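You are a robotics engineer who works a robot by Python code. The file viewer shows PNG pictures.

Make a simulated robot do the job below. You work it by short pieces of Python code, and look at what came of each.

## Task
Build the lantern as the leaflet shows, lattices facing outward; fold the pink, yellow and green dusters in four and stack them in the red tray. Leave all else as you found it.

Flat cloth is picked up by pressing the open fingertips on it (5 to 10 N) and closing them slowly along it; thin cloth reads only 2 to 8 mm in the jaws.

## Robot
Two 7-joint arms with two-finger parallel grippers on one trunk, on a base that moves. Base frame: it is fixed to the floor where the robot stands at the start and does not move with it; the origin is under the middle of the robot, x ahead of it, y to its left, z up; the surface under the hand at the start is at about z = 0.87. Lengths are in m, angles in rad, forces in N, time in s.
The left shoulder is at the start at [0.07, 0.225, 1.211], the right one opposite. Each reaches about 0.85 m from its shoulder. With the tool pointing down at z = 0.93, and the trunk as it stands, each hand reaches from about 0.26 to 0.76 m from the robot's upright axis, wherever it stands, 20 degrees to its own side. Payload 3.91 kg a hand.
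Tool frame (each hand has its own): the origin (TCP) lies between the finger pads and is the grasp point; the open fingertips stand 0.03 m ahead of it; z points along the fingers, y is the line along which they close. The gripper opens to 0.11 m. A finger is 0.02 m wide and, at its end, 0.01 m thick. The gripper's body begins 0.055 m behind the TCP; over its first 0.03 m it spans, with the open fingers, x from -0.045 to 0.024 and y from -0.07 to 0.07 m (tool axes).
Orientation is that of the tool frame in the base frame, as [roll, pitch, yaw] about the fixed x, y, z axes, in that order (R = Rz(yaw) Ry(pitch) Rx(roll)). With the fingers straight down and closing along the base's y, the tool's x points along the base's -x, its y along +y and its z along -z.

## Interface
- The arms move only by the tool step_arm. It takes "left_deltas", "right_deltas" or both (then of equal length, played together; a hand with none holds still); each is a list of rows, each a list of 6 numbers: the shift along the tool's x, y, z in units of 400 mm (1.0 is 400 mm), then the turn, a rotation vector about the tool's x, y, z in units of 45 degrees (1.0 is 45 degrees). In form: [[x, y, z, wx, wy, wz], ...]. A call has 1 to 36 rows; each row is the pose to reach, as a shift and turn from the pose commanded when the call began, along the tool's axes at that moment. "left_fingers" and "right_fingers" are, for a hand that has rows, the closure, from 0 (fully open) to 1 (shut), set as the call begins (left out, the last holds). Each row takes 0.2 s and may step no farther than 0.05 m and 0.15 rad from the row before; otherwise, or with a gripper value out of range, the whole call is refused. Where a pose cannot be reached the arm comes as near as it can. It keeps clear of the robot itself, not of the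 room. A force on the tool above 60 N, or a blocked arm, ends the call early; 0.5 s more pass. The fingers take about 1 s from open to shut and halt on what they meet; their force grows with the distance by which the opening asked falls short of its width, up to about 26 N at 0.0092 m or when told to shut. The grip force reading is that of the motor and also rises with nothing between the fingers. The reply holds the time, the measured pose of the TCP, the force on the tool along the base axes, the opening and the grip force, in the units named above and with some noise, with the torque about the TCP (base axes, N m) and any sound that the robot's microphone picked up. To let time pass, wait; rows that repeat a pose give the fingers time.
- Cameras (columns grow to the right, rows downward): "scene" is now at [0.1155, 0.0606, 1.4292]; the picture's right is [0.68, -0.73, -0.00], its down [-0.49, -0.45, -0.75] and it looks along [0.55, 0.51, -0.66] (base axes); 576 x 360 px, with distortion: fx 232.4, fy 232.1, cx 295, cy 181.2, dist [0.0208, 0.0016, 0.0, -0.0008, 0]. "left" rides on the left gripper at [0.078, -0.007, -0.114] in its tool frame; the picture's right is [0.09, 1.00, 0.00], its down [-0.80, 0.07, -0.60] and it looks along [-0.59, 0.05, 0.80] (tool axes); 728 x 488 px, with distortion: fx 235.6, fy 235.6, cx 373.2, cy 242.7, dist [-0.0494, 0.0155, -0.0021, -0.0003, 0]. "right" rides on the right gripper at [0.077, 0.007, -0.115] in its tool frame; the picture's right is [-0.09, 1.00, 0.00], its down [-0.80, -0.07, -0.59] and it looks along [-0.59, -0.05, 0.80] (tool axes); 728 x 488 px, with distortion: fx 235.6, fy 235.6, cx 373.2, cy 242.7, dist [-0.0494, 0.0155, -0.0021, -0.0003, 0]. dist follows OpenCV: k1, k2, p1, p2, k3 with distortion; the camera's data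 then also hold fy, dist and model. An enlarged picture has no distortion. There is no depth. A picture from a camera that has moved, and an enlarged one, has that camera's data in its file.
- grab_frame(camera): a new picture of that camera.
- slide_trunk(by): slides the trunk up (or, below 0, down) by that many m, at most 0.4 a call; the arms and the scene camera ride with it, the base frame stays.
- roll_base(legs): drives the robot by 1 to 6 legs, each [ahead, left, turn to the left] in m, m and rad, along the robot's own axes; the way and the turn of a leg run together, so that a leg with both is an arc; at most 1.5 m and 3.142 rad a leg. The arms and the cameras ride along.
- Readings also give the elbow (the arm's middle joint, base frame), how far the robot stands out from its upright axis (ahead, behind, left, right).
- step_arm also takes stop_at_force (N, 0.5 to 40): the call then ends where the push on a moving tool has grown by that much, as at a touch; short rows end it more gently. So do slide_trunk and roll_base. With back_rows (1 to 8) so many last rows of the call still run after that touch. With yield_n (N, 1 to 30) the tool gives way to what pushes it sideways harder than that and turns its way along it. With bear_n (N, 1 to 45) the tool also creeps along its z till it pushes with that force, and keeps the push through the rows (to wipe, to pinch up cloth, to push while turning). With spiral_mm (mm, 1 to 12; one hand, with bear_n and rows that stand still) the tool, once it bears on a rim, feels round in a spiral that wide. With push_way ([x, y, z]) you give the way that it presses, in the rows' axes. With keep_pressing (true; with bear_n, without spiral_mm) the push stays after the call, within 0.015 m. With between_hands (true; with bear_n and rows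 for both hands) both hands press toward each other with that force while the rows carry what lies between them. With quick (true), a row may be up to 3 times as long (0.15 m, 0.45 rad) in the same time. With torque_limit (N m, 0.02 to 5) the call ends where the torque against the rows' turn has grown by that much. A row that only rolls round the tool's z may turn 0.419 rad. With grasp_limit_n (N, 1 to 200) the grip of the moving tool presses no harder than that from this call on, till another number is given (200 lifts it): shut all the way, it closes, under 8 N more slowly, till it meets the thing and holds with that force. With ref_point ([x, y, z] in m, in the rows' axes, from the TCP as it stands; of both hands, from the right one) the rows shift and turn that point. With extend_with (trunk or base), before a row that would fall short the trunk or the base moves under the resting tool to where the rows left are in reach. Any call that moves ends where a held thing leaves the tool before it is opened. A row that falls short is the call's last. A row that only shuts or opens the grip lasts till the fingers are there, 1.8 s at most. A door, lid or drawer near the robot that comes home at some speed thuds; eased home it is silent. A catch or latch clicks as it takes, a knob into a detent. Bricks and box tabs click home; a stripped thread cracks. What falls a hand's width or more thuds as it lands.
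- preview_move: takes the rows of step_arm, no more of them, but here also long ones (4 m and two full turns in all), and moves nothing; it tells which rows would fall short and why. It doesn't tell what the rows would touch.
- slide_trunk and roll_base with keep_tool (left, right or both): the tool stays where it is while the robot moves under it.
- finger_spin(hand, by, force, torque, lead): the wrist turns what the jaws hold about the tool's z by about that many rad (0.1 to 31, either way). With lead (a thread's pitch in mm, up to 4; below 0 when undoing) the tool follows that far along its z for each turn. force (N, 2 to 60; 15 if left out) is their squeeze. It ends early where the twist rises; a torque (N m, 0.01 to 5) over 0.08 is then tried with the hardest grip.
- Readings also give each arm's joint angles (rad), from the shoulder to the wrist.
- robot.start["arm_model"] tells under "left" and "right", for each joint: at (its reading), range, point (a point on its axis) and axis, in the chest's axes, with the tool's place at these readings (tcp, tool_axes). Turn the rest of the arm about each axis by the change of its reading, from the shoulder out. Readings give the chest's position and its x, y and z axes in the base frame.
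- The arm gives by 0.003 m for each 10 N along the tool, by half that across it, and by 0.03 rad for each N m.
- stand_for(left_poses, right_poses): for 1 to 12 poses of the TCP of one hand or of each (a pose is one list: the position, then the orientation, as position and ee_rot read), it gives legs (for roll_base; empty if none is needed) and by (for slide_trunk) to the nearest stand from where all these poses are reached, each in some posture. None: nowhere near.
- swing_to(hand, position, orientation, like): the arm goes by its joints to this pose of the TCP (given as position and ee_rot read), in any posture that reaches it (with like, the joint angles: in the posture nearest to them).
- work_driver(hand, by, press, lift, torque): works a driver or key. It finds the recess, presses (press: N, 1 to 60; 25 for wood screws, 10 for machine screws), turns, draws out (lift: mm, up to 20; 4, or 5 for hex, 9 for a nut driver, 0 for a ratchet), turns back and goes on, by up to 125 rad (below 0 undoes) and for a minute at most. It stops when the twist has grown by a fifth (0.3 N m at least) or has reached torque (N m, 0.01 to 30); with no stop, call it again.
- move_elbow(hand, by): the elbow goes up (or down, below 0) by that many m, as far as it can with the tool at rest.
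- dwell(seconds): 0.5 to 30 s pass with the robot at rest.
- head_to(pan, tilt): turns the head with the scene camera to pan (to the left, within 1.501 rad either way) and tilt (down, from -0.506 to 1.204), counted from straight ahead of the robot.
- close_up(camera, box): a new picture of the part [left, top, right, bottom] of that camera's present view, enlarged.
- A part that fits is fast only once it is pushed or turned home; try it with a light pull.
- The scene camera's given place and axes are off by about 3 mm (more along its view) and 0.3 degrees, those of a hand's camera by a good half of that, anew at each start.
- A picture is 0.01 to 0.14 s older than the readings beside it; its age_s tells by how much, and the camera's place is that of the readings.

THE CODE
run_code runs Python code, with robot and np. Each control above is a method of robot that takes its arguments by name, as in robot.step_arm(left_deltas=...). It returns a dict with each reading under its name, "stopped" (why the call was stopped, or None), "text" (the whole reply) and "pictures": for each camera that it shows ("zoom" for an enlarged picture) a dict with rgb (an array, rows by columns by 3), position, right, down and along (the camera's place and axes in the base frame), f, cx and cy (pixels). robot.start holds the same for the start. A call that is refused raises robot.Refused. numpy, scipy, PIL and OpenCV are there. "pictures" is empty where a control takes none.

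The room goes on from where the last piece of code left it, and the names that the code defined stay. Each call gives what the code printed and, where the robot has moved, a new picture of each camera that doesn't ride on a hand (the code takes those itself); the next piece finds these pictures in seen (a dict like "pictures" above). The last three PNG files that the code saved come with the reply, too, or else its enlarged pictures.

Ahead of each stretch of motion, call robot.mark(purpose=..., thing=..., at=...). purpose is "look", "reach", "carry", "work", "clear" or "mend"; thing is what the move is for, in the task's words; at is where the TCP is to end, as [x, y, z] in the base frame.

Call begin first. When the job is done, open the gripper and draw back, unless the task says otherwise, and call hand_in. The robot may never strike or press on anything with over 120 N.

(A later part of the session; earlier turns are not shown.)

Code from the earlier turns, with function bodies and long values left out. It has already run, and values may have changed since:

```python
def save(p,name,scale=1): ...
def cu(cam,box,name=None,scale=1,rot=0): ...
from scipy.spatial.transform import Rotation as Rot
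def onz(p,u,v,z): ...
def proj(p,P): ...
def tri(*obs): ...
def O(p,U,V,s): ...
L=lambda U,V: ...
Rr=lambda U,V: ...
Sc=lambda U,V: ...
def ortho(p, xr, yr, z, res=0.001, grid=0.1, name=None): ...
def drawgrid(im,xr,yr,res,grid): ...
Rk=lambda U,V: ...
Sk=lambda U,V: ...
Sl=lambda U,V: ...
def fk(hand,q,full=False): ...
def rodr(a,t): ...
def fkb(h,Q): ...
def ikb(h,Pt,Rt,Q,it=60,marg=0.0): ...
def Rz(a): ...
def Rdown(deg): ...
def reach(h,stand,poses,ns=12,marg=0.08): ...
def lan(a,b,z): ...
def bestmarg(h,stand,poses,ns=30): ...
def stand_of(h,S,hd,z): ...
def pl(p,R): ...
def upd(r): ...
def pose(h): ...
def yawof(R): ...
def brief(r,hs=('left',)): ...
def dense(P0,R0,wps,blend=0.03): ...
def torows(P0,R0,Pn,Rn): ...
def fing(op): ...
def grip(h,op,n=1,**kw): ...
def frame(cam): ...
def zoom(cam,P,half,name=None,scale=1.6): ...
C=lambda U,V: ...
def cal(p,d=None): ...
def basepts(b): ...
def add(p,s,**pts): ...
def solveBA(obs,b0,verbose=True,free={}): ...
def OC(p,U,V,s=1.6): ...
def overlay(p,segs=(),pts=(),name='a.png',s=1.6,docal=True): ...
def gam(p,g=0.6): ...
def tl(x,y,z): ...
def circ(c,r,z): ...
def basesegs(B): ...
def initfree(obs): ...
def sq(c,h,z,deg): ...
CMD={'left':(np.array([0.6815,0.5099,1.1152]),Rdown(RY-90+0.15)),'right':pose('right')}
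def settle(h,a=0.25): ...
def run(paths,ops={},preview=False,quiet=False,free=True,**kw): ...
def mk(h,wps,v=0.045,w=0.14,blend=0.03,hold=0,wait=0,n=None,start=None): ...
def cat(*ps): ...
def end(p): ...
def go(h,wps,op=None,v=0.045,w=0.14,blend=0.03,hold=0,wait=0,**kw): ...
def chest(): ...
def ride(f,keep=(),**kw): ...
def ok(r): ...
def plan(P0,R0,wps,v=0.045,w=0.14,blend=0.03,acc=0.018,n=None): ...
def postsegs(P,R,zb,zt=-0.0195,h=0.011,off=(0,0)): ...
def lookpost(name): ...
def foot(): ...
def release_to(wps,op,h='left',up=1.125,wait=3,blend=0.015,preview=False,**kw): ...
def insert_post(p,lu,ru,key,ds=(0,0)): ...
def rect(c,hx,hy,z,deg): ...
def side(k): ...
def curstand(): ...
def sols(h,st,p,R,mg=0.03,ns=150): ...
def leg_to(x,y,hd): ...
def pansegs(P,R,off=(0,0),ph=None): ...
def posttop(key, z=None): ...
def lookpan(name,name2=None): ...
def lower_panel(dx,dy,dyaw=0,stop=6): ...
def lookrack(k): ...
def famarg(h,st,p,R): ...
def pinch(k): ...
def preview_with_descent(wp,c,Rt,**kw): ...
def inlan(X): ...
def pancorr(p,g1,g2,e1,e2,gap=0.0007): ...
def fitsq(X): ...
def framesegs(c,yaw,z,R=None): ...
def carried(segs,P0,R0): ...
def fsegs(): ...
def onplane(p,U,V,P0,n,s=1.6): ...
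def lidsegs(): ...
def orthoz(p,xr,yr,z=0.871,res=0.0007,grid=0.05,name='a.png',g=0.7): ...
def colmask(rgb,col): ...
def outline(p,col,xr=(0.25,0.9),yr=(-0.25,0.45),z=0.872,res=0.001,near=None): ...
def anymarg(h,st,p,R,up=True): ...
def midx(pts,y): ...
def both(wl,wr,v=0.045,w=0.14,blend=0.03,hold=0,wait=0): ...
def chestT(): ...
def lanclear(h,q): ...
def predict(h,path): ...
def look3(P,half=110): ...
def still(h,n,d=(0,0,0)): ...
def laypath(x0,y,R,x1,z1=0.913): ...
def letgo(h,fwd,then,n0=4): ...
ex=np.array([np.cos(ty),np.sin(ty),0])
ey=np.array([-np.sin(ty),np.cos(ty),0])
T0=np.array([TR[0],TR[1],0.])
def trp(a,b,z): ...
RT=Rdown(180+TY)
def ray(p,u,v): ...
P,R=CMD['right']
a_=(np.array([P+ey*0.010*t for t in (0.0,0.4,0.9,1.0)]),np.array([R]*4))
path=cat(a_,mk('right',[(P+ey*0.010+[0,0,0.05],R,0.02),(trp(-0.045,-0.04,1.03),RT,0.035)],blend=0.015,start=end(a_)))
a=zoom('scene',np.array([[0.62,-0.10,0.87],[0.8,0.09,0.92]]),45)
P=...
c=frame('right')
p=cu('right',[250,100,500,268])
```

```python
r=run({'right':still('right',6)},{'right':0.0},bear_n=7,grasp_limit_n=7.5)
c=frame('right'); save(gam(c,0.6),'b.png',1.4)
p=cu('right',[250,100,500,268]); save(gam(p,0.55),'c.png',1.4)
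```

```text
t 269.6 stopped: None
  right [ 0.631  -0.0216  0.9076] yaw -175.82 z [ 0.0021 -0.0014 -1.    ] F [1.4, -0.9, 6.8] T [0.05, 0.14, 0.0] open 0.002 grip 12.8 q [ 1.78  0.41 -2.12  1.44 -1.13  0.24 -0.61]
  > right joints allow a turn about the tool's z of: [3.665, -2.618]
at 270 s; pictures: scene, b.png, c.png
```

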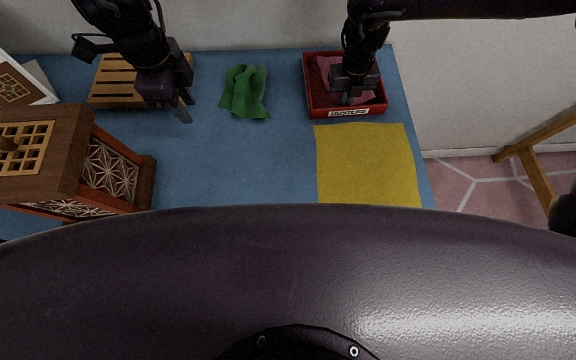

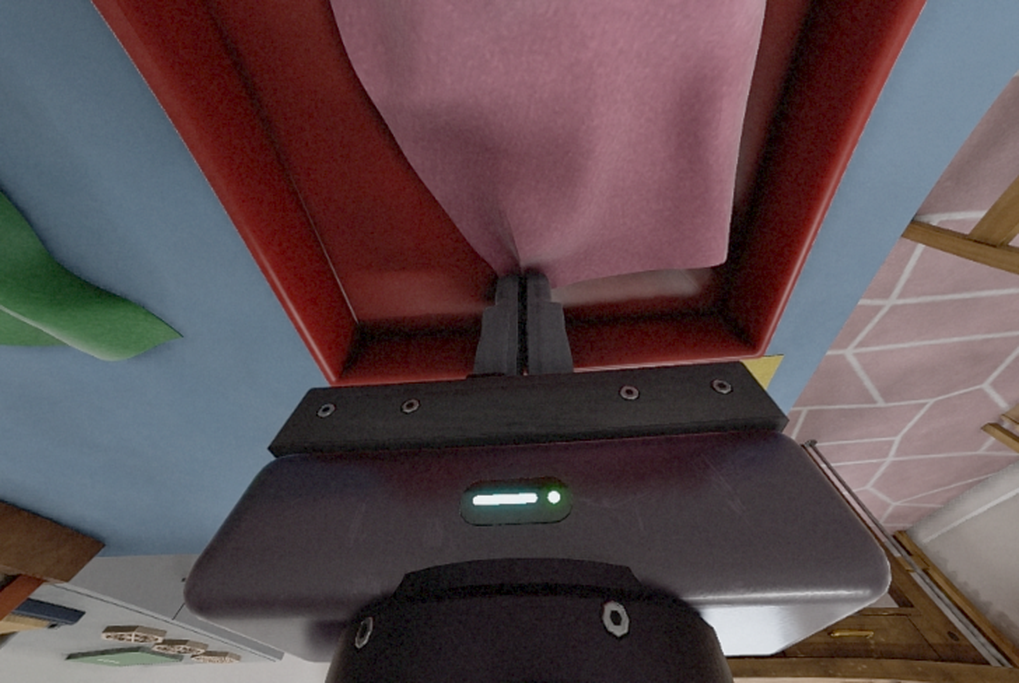

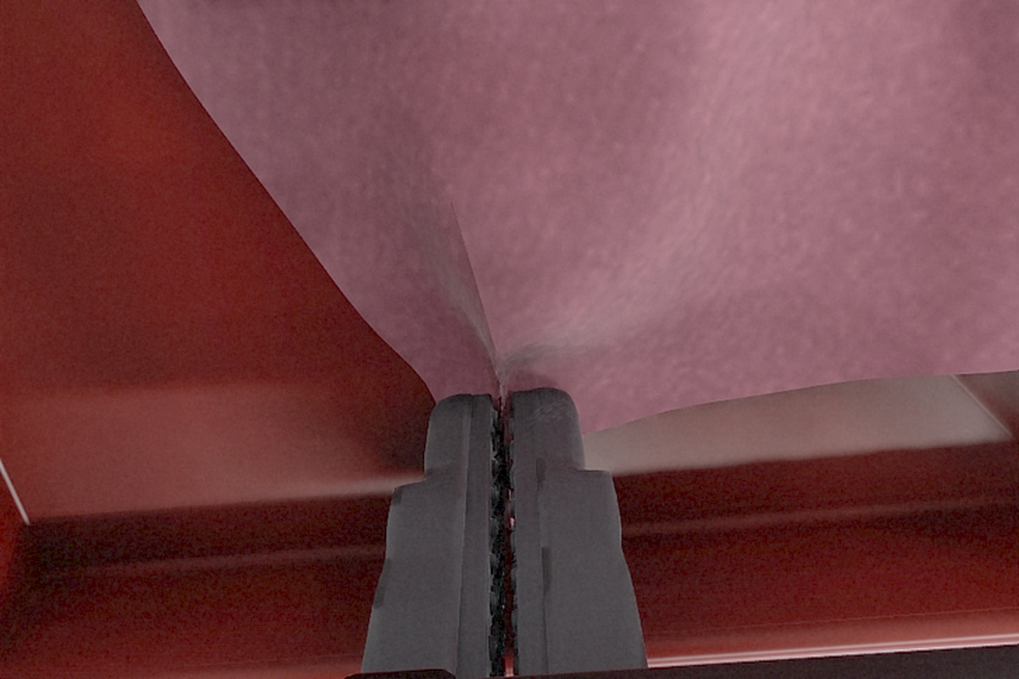

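```python
wps=[(trp(-0.06,0.003,0.96),RT,0.02),(trp(-0.025,0.01,1.10),RT,0.035),((0.65,0.01,1.265),Rdown(178),0.035),((0.52,0.09,1.275),Rdown(150),0.03)]
r=go('right',wps,preview=True)
if ok(r):
    robot.mark(purpose='mend',thing='pink duster',at=[0.52,0.09,1.275])
    r=go('right',wps,grasp_limit_n=14,hold=2)
    a,b,c=look3(np.array([[0.45,0.0,0.9],[0.58,0.2,1.25]]),90)
```

```text
19 rows: every row is in reach
t 274.5 stopped: None
  right [0.5213 0.0897 1.2724] yaw 149.92 z [-0.0063  0.0032 -1.    ] F [1.1, -2.9, 0.7] T [0.36, 0.39, 0.04] open 0.002 grip 13.0 q [ 2.74  0.11 -2.15  1.55 -1.29  1.16  0.2 ]
  > right joints allow a turn about the tool's z of: [2.793, -3.665]
at 277 s; pictures: scene, a.png, b.png, c.png
```

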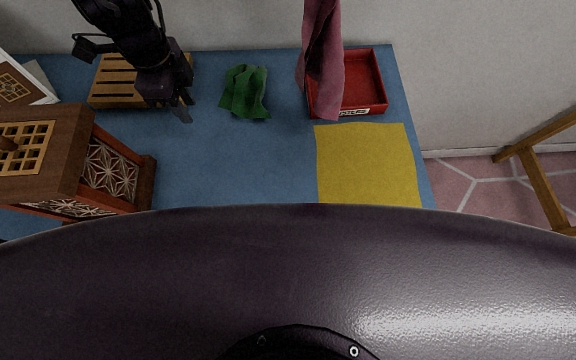

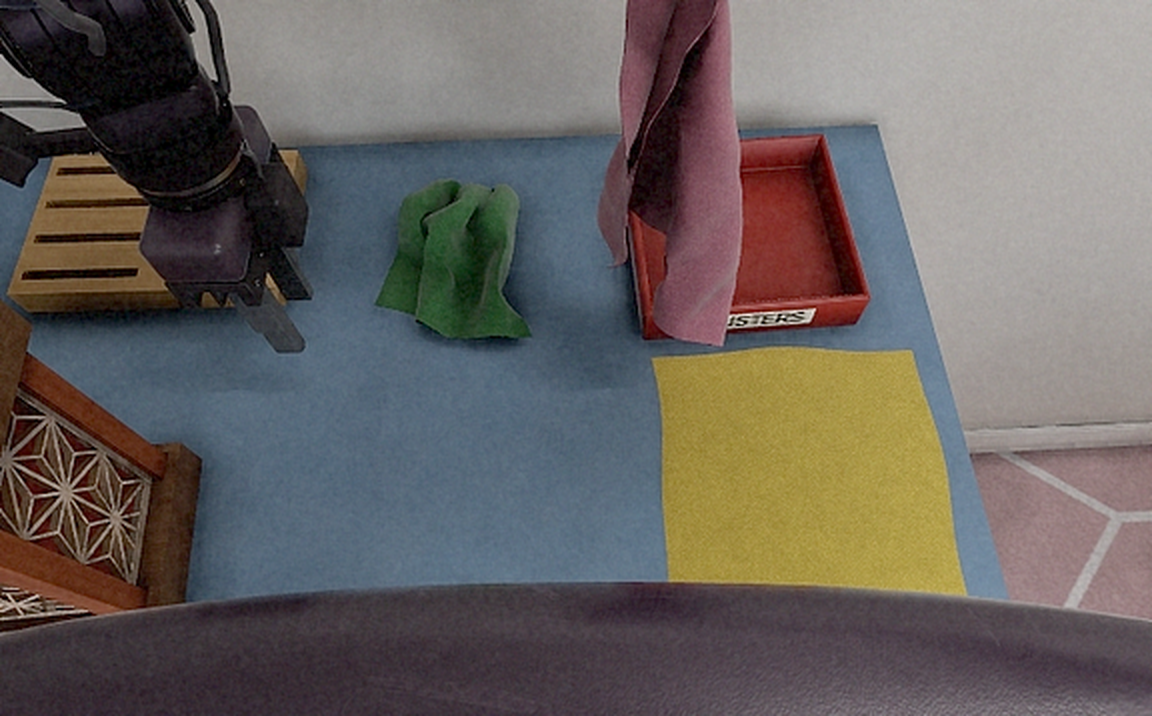

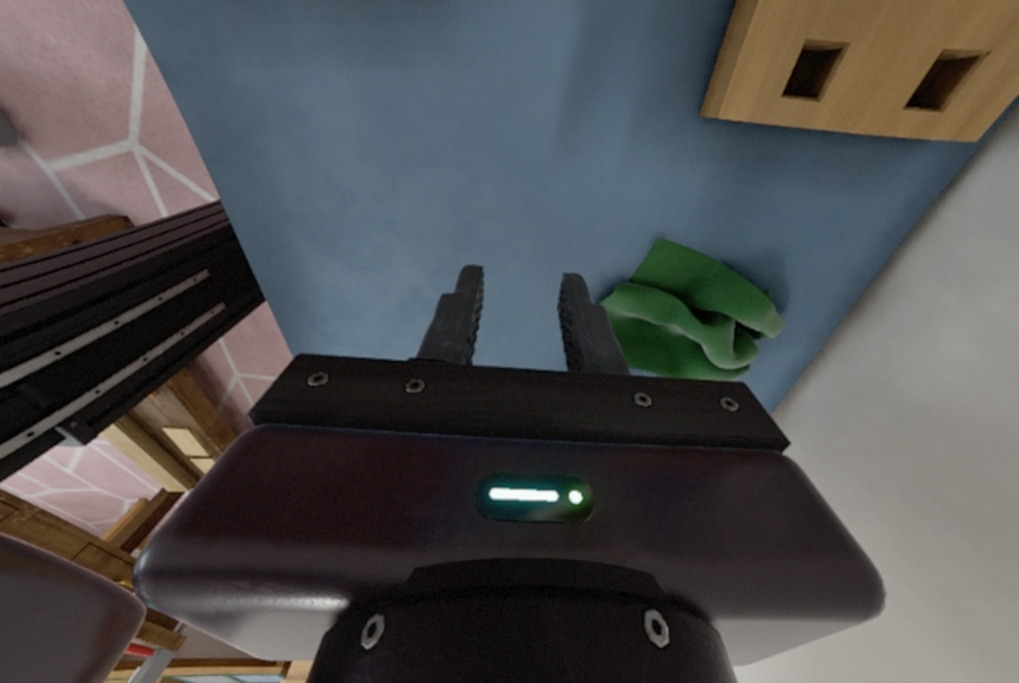

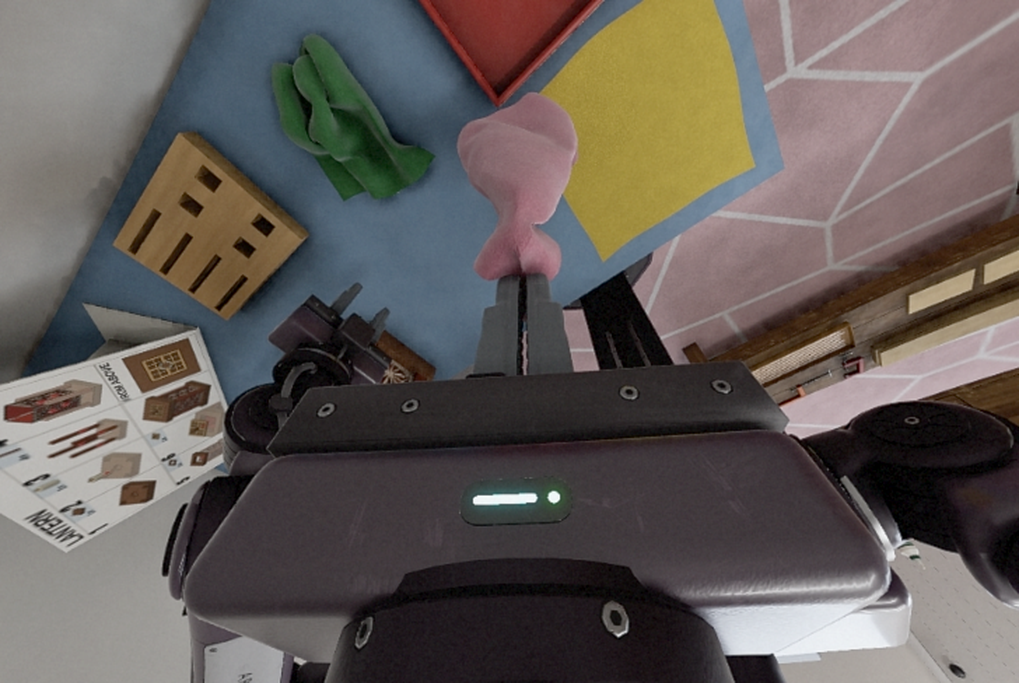

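```python
robot.mark(purpose='look',thing='pink duster',at=[0.52,0.09,1.275])
r=upd(robot.head_to(pan=0.0,tilt=0.92))
a=zoom('scene',np.array([[0.52,0.09,0.9],[0.52,0.09,1.27]]),60); save(gam(a,0.7),'a.png',2)
b=zoom('scene',np.array([[0.52,0.09,0.9],[0.52,0.09,1.10]]),45); save(gam(b,0.7),'b.png',2)
```

```text
at 278 s; pictures: scene, a.png, b.png
```

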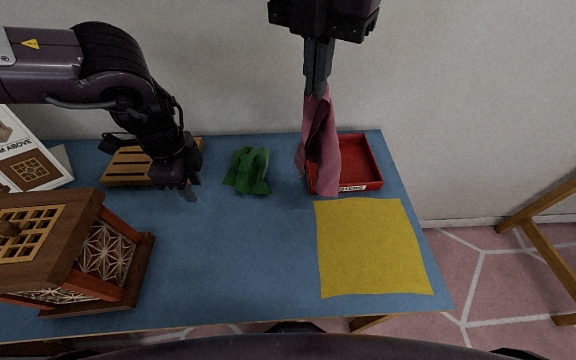

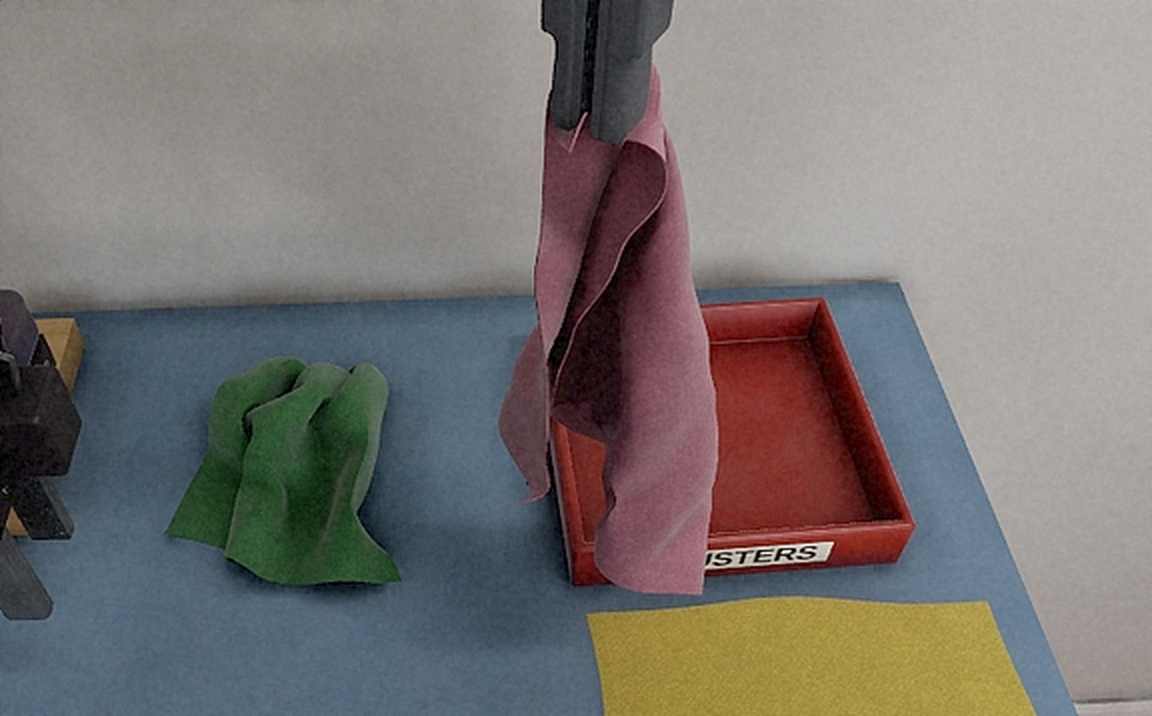

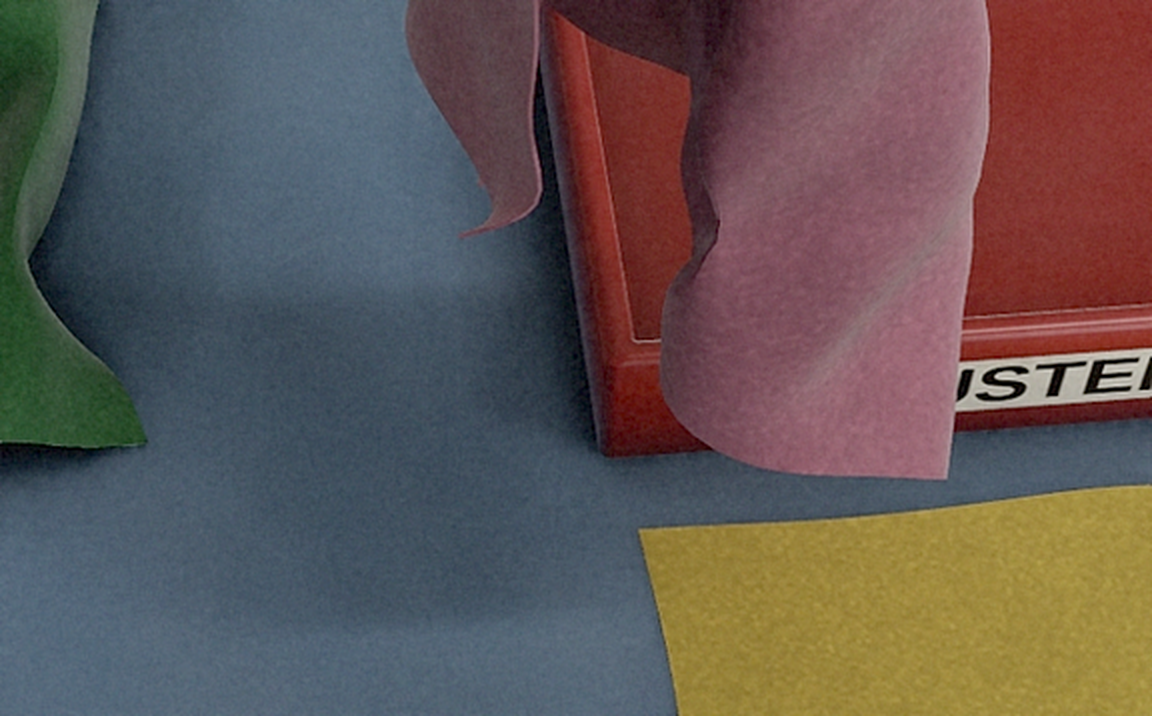

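```python
for uv in [(523,500),(553,410),(702,593),(500,420),(548,400)]:
    o,d=ray(*OC(a,uv[0],uv[1],2))
    print(uv,[np.round(o+d*(x-o[0])/d[0],3).tolist() for x in (0.48,0.52,0.56)])
def Rtilt(yaw,t):
    # Rdown(yaw), fingers swung by t degrees toward the side away from the camera
    return Rdown(yaw)@Rot.from_rotvec([0,-np.radians(t),0]).as_matrix()
print(Rtilt(-90,40).round(2))
wps=[((0.53,0.225,1.04),Rtilt(-90,40))]
r=go('left',wps,preview=True); predict('left',mk('left',wps))
```

```text
(523, 500) [[0.48, 0.112, 1.102], [0.52, 0.111, 1.051], [0.56, 0.109, 1.0]]
(553, 410) [[0.48, 0.102, 1.153], [0.52, 0.099, 1.11], [0.56, 0.096, 1.067]]
(702, 593) [[0.48, 0.033, 1.035], [0.52, 0.019, 0.974], [0.56, 0.005, 0.913]]
(500, 420) [[0.48, 0.121, 1.148], [0.52, 0.121, 1.104], [0.56, 0.121, 1.06]]
(548, 400) [[0.48, 0.104, 1.158], [0.52, 0.101, 1.116], [0.56, 0.099, 1.074]]
[[-0.    1.    0.  ]
 [ 0.77  0.   -0.64]
 [-0.64  0.   -0.77]]
8 rows: every row is in reach
left predicted q [-1.05  2.12  0.97  2.06 -0.67  0.5   1.2 ] lantern clearance [0.135 0.124 0.113 0.098 0.097 0.066 0.107]
at 278 s; pictures: scene
```

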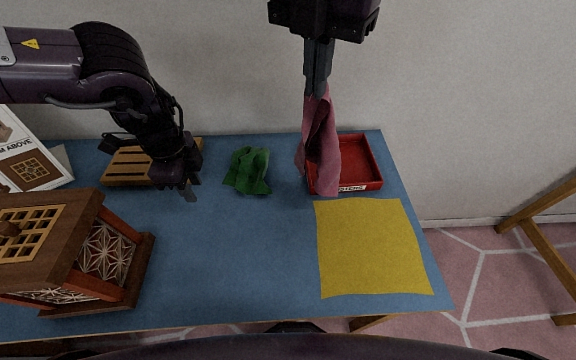

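```python
robot.mark(purpose='mend',thing='pink duster',at=[0.53,0.225,1.04])
r=go('left',wps,op=0.06)
a=zoom('scene',np.array([[0.52,0.1,0.97],[0.52,0.1,1.2]]),50); save(gam(a,0.7),'a.png',2)
b=frame('left'); save(gam(b,0.7),'b.png',1.4)
b2=cu('left',[230,60,530,261]); b2['cam']='left'; save(gam(b2,0.7),'c.png',1.6)
```

```text
t 280.9 stopped: None
  left [0.53   0.2236 1.0392] yaw -90.22 z [ 0.0012 -0.6412 -0.7674] F [-0.5, 0.0, 0.4] T [-0.06, 0.42, 0.01] open 0.06 grip 0.0 q [-0.91  2.17  0.79  2.08 -0.54  0.51  1.26]
  > left joints allow a turn about the tool's z of: [4.538, -1.745]
at 281 s; pictures: scene, a.png, b.png, c.png
```

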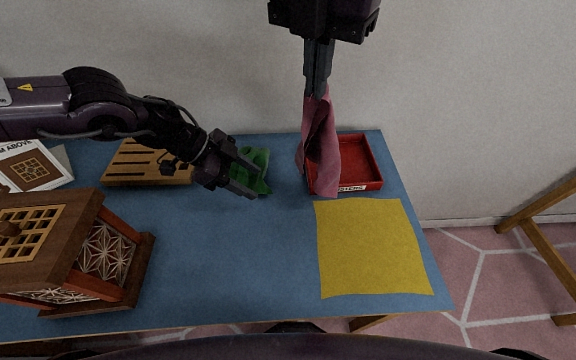

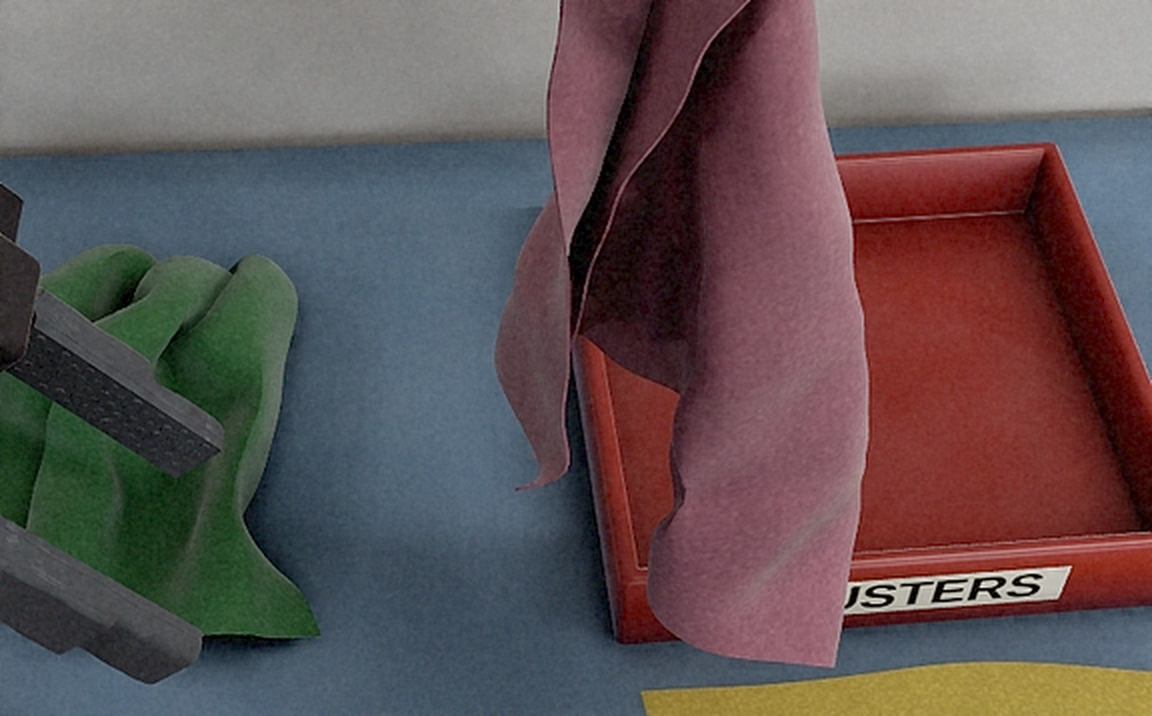

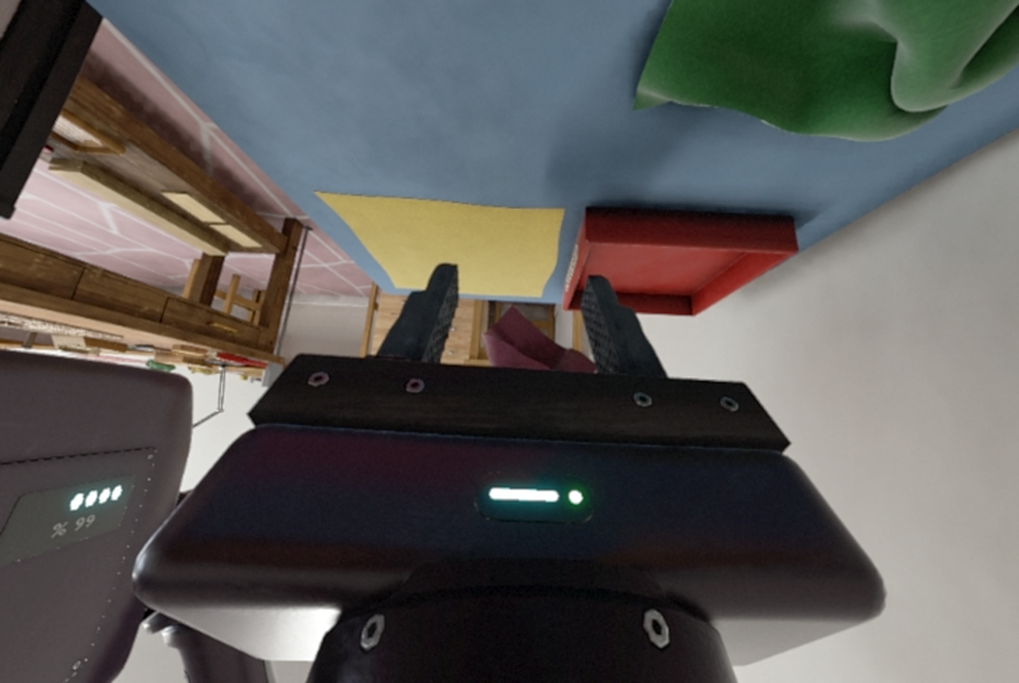

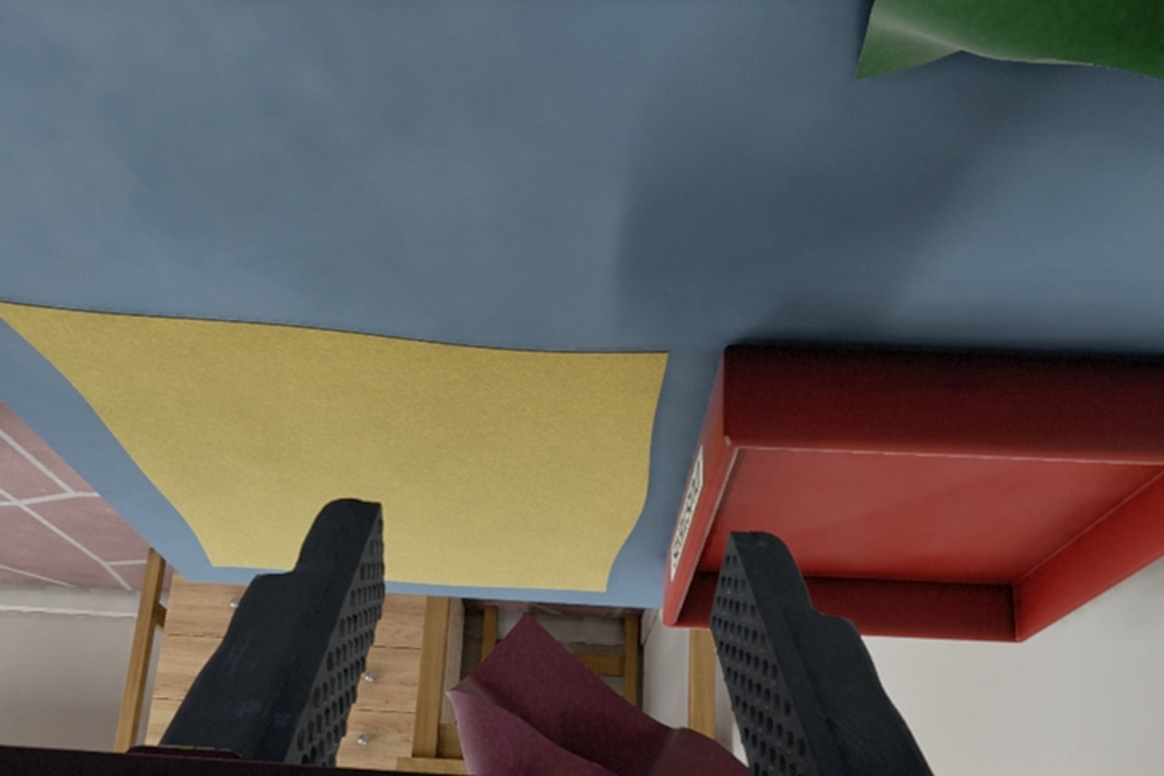

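```python
for s_ in [(835,666),(516,489),(585,330),(650,600),(567,470),(497,355)]:
    for c_ in [(527,614),(448,692),(685,728)]:
        X,e=tri(OC(a,*s_,2),OC(b2,*c_,1.6)); print(s_,c_,np.round(X,3),np.round(e[0],4))
print(a['position'],b2['position'])
```

```text
(835, 666) (527, 614) [0.528 0.018 0.959] 0.0013
(835, 666) (448, 692) [0.501 0.027 0.997] 0.0006
(835, 666) (685, 728) [0.559 0.021 0.982] 0.0401
(516, 489) (527, 614) [0.539 0.117 1.005] 0.0153
(516, 489) (448, 692) [0.519 0.118 1.03 ] 0.0156
(516, 489) (685, 728) [0.564 0.114 1.017] 0.0121
(585, 330) (527, 614) [0.555 0.103 1.02 ] 0.0392
(585, 330) (448, 692) [0.533 0.104 1.044] 0.0381
(585, 330) (685, 728) [0.586 0.094 1.027] 0.0106
(650, 600) (527, 614) [0.53  0.076 0.982] 0.0033
(650, 600) (448, 692) [0.508 0.079 1.013] 0.0046
(650, 600) (685, 728) [0.558 0.076 0.999] 0.0289
(567, 470) (527, 614) [0.542 0.103 1.004] 0.0194
(567, 470) (448, 692) [0.521 0.105 1.029] 0.0195
(567, 470) (685, 728) [0.569 0.099 1.015] 0.0095
(497, 355) (527, 614) [0.551 0.127 1.023] 0.0331
(497, 355) (448, 692) [0.531 0.126 1.045] 0.0324
(497, 355) (685, 728) [0.578 0.119 1.03 ] 0.0071
[0.2195 0.1209 1.4389] [0.5232 0.3569 1.0773]
at 281 s; pictures: none, as the robot has not moved
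```

```python
b3=cu('left',[330,205,440,279]); b3['cam']='left'
o,d=ray(*OC(a,516,489,2)); seg=np.array([o+d*(x-o[0])/d[0] for x in (0.49,0.56)])
I=overlay(gam(b3,0.45),segs=[seg],pts=[o+d*(x-o[0])/d[0] for x in (0.50,0.51,0.52,0.53,0.54,0.55)],name='c.png',s=1.6)
```

```text
at 281 s; pictures: c.png
```

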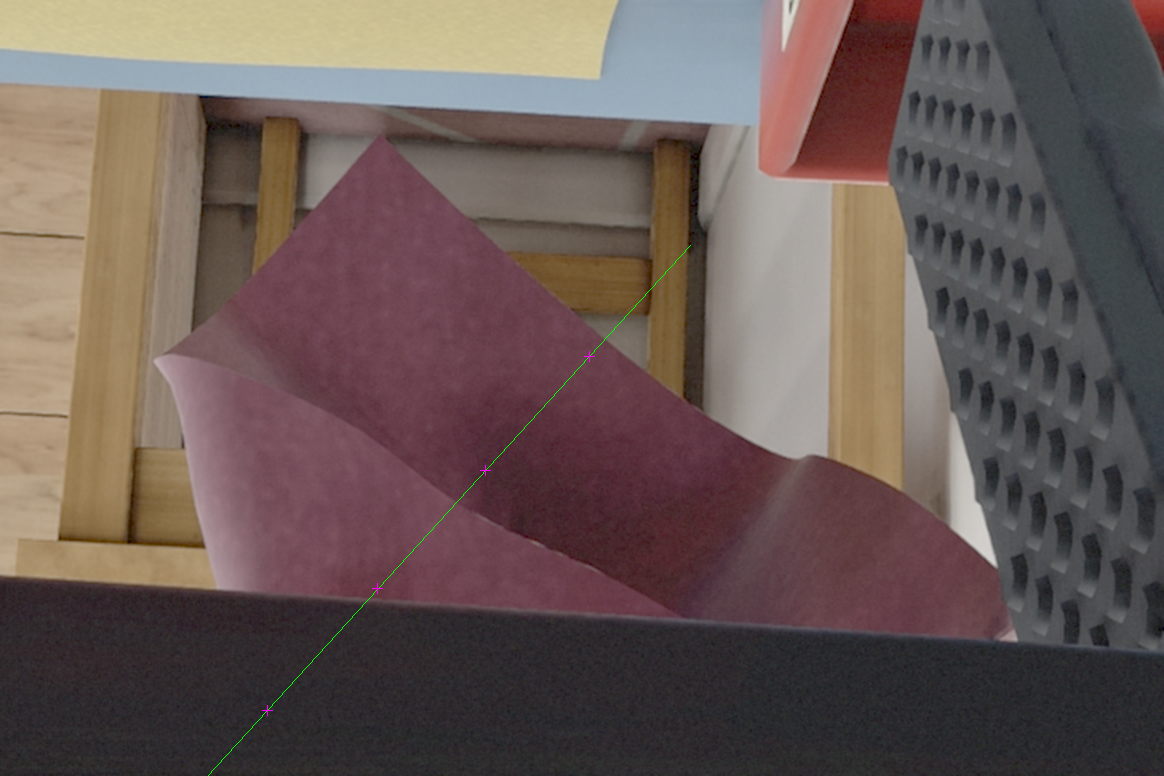

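```python
wps=[((0.522,0.19,1.10),Rtilt(-90,44))]
r=go('left',wps,preview=True)
if ok(r):
    robot.mark(purpose='mend',thing='pink duster',at=[0.522,0.19,1.10])
    r=go('left',wps)
    a=zoom('scene',np.array([[0.52,0.1,0.97],[0.52,0.1,1.2]]),50); save(gam(a,0.7),'a.png',2)
    b2=cu('left',[260,120,500,281]); b2['cam']='left'
    o,d=ray(*OC(a,516,489,2)); seg=np.array([o+d*(x-o[0])/d[0] for x in (0.49,0.56)])
    I=overlay(gam(b2,0.5),segs=[seg],pts=[o+d*(x-o[0])/d[0] for x in (0.50,0.51,0.52,0.53,0.54,0.55)],name='c.png',s=1.6)
```

```text
4 rows: every row is in reach
t 282.2 stopped: None
  left [0.5213 0.1896 1.0992] yaw -89.87 z [ 0.0011 -0.6918 -0.7221] F [-0.9, 0.7, -0.2] T [-0.24, 0.3, 0.09] open 0.06 grip 0.0 q [-0.84  2.18  0.89  2.12 -0.52  0.56  1.42]
  > left joints allow a turn about the tool's z of: [4.538, -1.571]
at 282 s; pictures: scene, a.png, c.png
```

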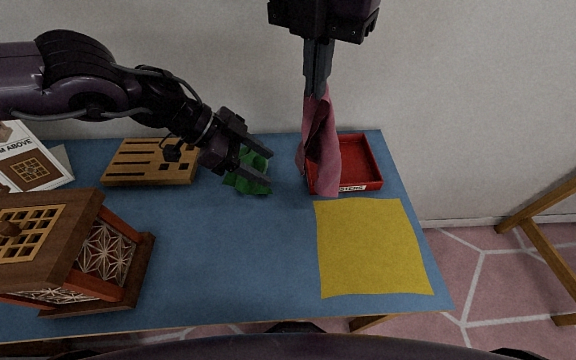

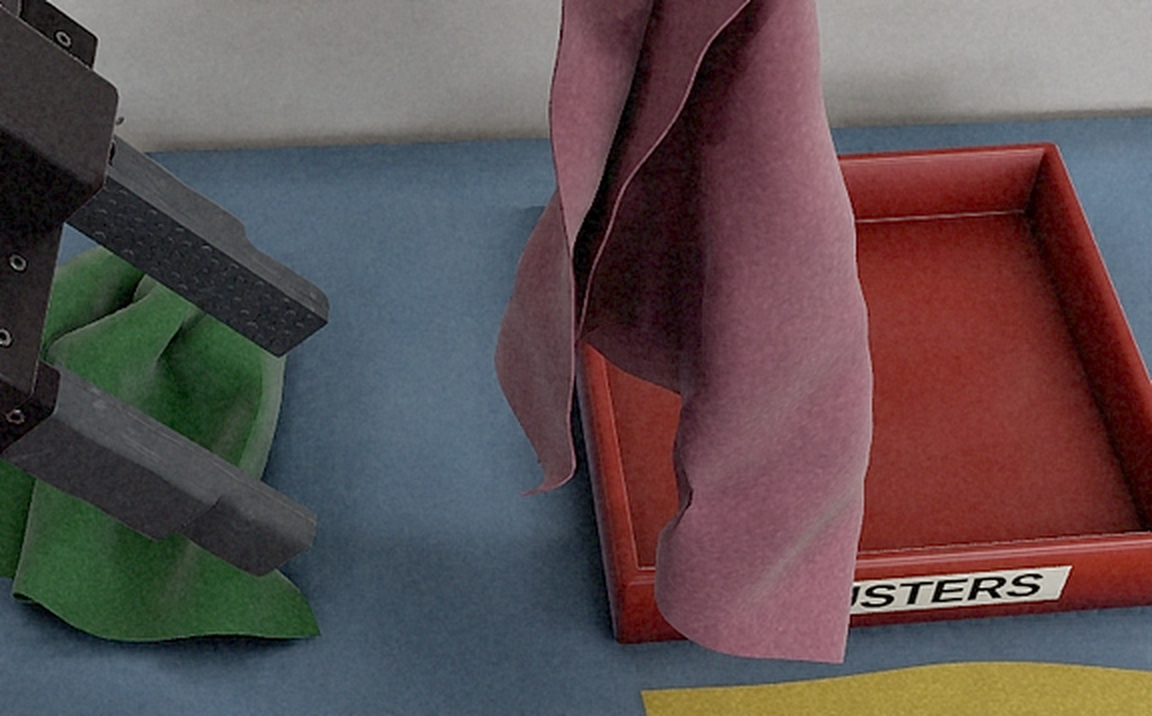

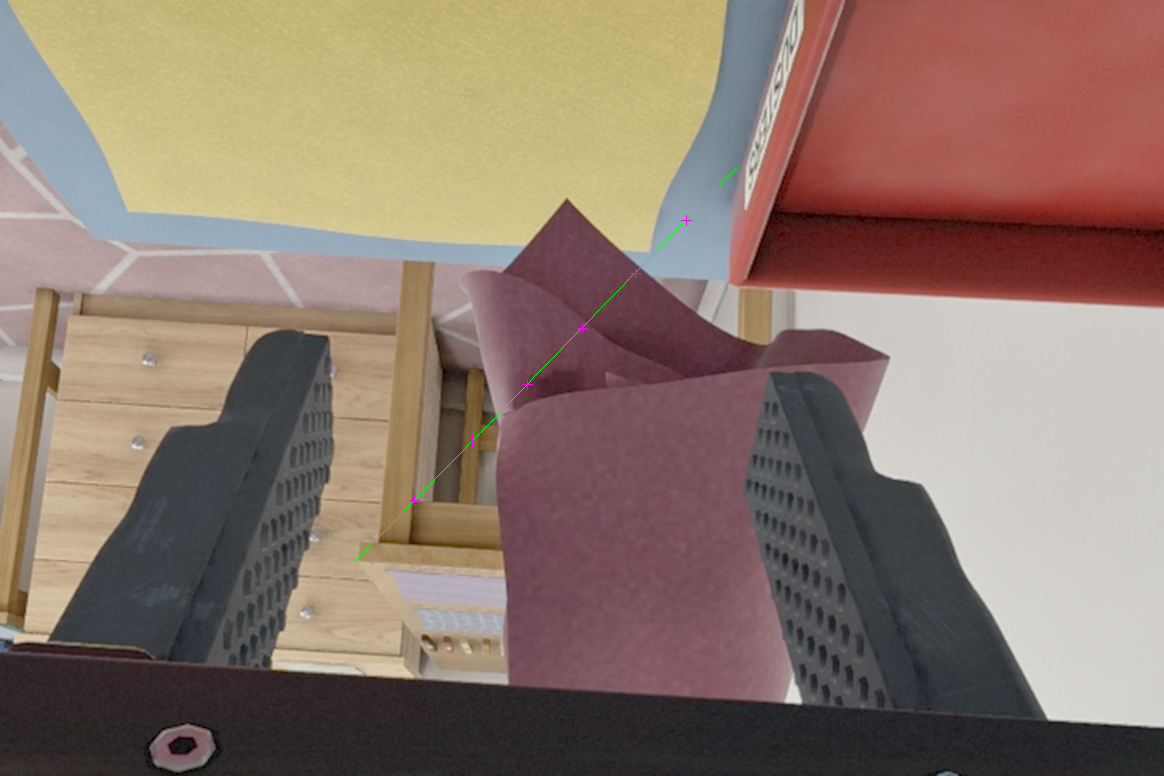

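```python
for s_,c_ in [((524,494),(503,412)),((590,330),(607,375)),((497,360),(888,357)),((574,400),(503,560))]:
    X,e=tri(OC(a,*s_,2),OC(b2,*c_,1.6)); print(s_,c_,np.round(X,3),np.round(e[0],4))
wl=[((0.535,0.185,1.085),Rtilt(-90,62))]; wr=[((0.522,0.09,1.275),Rdown(68))]
paths=both(wl,wr,w=0.12,hold=2)
r=run(paths,preview=True); predict('left',cat(paths['left'],mk('left',[((0.535,0.11,1.06),Rtilt(-90,62))],start=end(paths['left']))))
```

```text
(524, 494) (503, 412) [0.515 0.113 1.058] 0.0006
(590, 330) (607, 375) [0.549 0.098 1.057] 0.0174
(497, 360) (888, 357) [0.586 0.119 1.039] 0.006
(574, 400) (503, 560) [0.519 0.101 1.087] 0.0015
17 rows: every row is in reach
left predicted q [-1.12  2.34  0.82  2.02  0.01  0.44  1.45] lantern clearance [0.13  0.09  0.087 0.113 0.185 0.123 0.253]
at 282 s; pictures: scene
```

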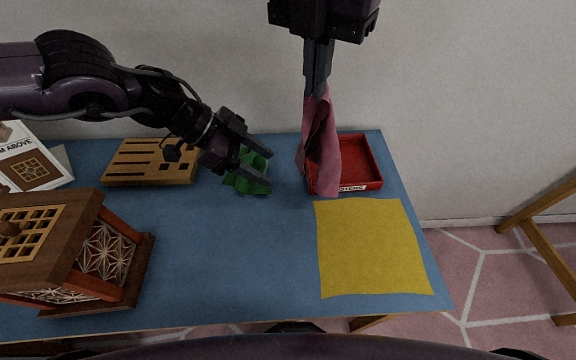

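```python
wl=[((0.535,0.185,1.115),Rtilt(-90,62))]
paths=both(wl,wr,w=0.12,hold=1)
r=run(paths,preview=True)
if ok(r):
    robot.mark(purpose='mend',thing='pink duster',at=[0.535,0.185,1.115])
    r=run(paths,{'left':0.032})
    a=zoom('scene',np.array([[0.52,0.1,0.97],[0.52,0.1,1.2]]),50); save(gam(a,0.7),'a.png',2)
    b2=cu('left',[260,120,500,281]); b2['cam']='left'; save(gam(b2,0.5),'c.png',1.6)
```

```text
16 rows: every row is in reach
t 285.6 stopped: None
  left [0.535  0.1843 1.1139] yaw -89.82 z [-0.0028 -0.882  -0.4713] F [0.6, -0.7, 0.4] T [-0.16, 0.2, -0.18] open 0.0322 grip 0.1 q [-0.88  2.1   0.74  2.08 -0.13  0.64  1.44]
  right [0.5225 0.0898 1.2723] yaw 67.87 z [-0.0034 -0.004  -1.    ] F [0.2, -0.7, -0.6] T [0.1, 0.21, 0.07] open 0.002 grip 13.3 q [ 2.74  0.1  -2.15  1.54 -1.29  1.16  1.62]
  > left joints allow a turn about the tool's z of: [4.712, -1.571]
  > right joints allow a turn about the tool's z of: [1.396, -5.061]
at 287 s; pictures: scene, a.png, c.png
```

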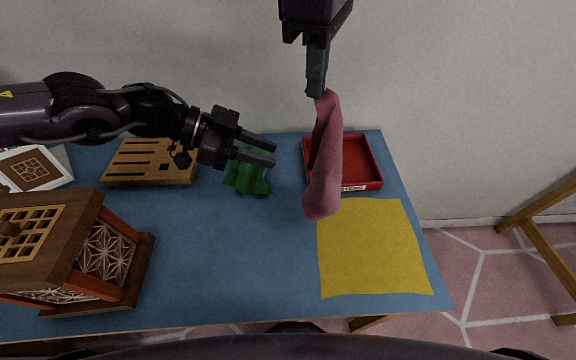

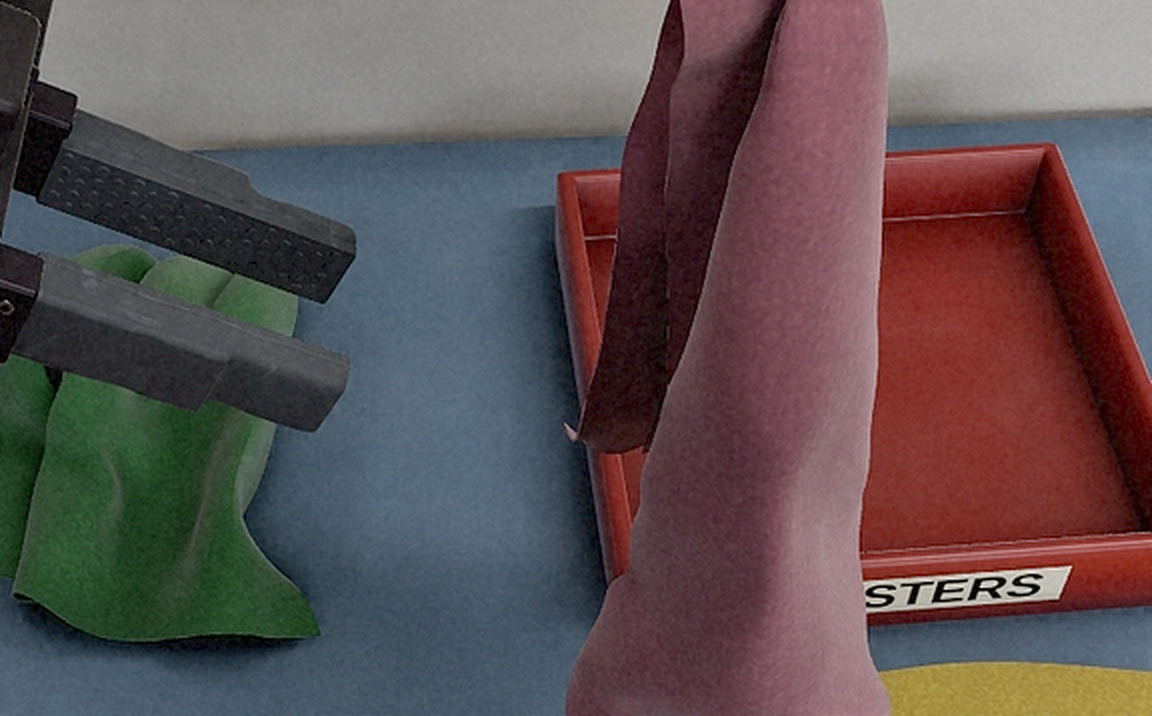

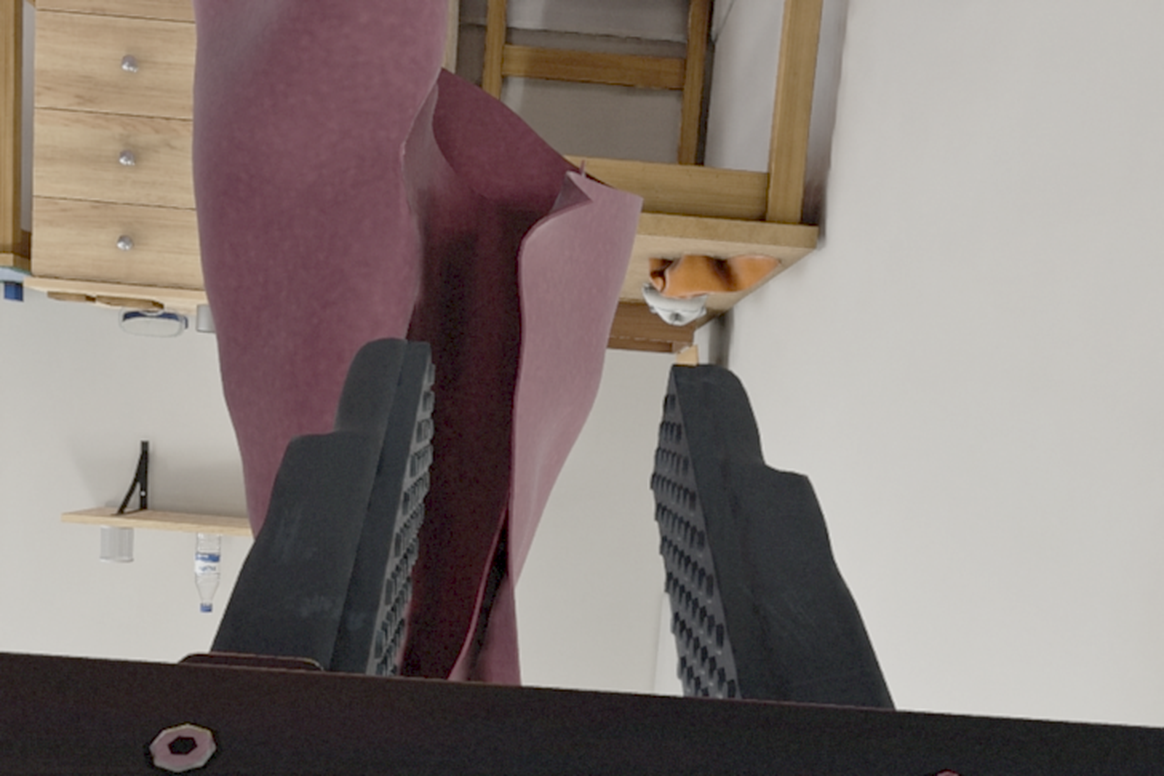

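```python
def match(pa,sa,ua,pb,sb,poly):
    # best point along polyline poly in picture pb for pixel ua in picture pa
    poly=np.array(poly,float); best=None
    for i in range(len(poly)-1):
        for t in np.linspace(0,1,40):
            uv=poly[i]*(1-t)+poly[i+1]*t; X,e=tri(OC(pa,*ua,sa),OC(pb,*uv,sb))
            if best is None or e[0]<best[1]: best=(X,e[0],uv)
    return best
X,e=tri(OC(a,565,425,2),OC(b2,568,173,1.6)); print('tip',X,e)
edge=[(568,180),(552,215),(522,245),(518,330),(514,420),(510,520),(512,590)]
for ua in [(578,432),(590,380),(605,320),(615,250)]:
    print(ua,match(a,2,ua,b2,1.6,edge))
X,e=tri(OC(a,647,450,2),OC(b2,443,68,1.6)); print('other',X,e)
o,d=ray(*OC(b2,443,68,1.6)); print([np.round(o+d*(y-o[1])/d[1],3) for y in (0.09,0.07,0.05)])
o,d=ray(*OC(b2,641,197,1.6)); print([np.round(o+d*(y-o[1])/d[1],3) for y in (0.07,0.05,0.03)])
o,d=ray(*OC(b2,405,200,1.6)); print('near lobe',[np.round(o+d*(y-o[1])/d[1],3) for y in (0.09,0.07,0.05)])
```

```text
tip [0.5386 0.1018 1.0549] [0.0010867864631885443, 0.0010867864631888683]
(578, 432) (array([0.5379, 0.0982, 1.0546]), 9.95792557548801e-05, array([568., 180.]))
(590, 380) (array([0.5307, 0.0965, 1.0829]), 6.195120212967148e-05, array([518.1026, 327.8205]))
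(605, 320) (array([0.5313, 0.0937, 1.1038]), 2.2961432656271137e-05, array([513.3846, 435.3846]))
(615, 250) (array([0.5324, 0.0923, 1.1258]), 2.255059736470384e-06, array([510.6667, 543.3333]))
other [0.5229 0.0837 1.0428] [0.01465961084137405, 0.014659610841374062]
[array([0.512, 0.09 , 1.034]), array([0.511, 0.07 , 1.028]), array([0.509, 0.05 , 1.022])]
[array([0.555, 0.07 , 1.051]), array([0.557, 0.05 , 1.047]), array([0.559, 0.03 , 1.043])]
near lobe [array([0.506, 0.09 , 1.06 ]), array([0.505, 0.07 , 1.056]), array([0.503, 0.05 , 1.052])]
at 287 s; pictures: none, as the robot has not moved
```

```python
print(tri(OC(a,647,450,2),OC(b2,585,162,1.6)))
RL=Rtilt(-90,62); tipc=np.array([0.5355,0.0845,1.0565]); Pg=tipc-0.03*RL[:,2]
robot.mark(purpose='mend',thing='pink duster',at=list(Pg))
r=go('left',[(Pg-0.035*RL[:,2],RL,0.025),(Pg,RL,0.012)],blend=0.015,hold=1)
a=zoom('scene',np.array([[0.53,0.1,1.03],[0.53,0.1,1.12]]),30); save(gam(a,0.6),'a.png',2)
b2=cu('left',[300,150,460,257]); b2['cam']='left'; save(gam(b2,0.5),'c.png',1.6)
```

```text
(array([0.5408, 0.0793, 1.0458]), [0.0015314695953505177, 0.0015314695953506476])
t 288.9 stopped: None
  left [0.5351 0.1097 1.0702] yaw -89.82 z [-0.0028 -0.882  -0.4713] F [-0.6, 0.6, 1.1] T [0.02, 0.09, 0.31] open 0.0322 grip 0.0 q [-1.04  2.37  0.76  2.04  0.07  0.44  1.51]
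  > left joints allow a turn about the tool's z of: [4.538, -1.571]
at 289 s; pictures: scene, a.png, c.png
```

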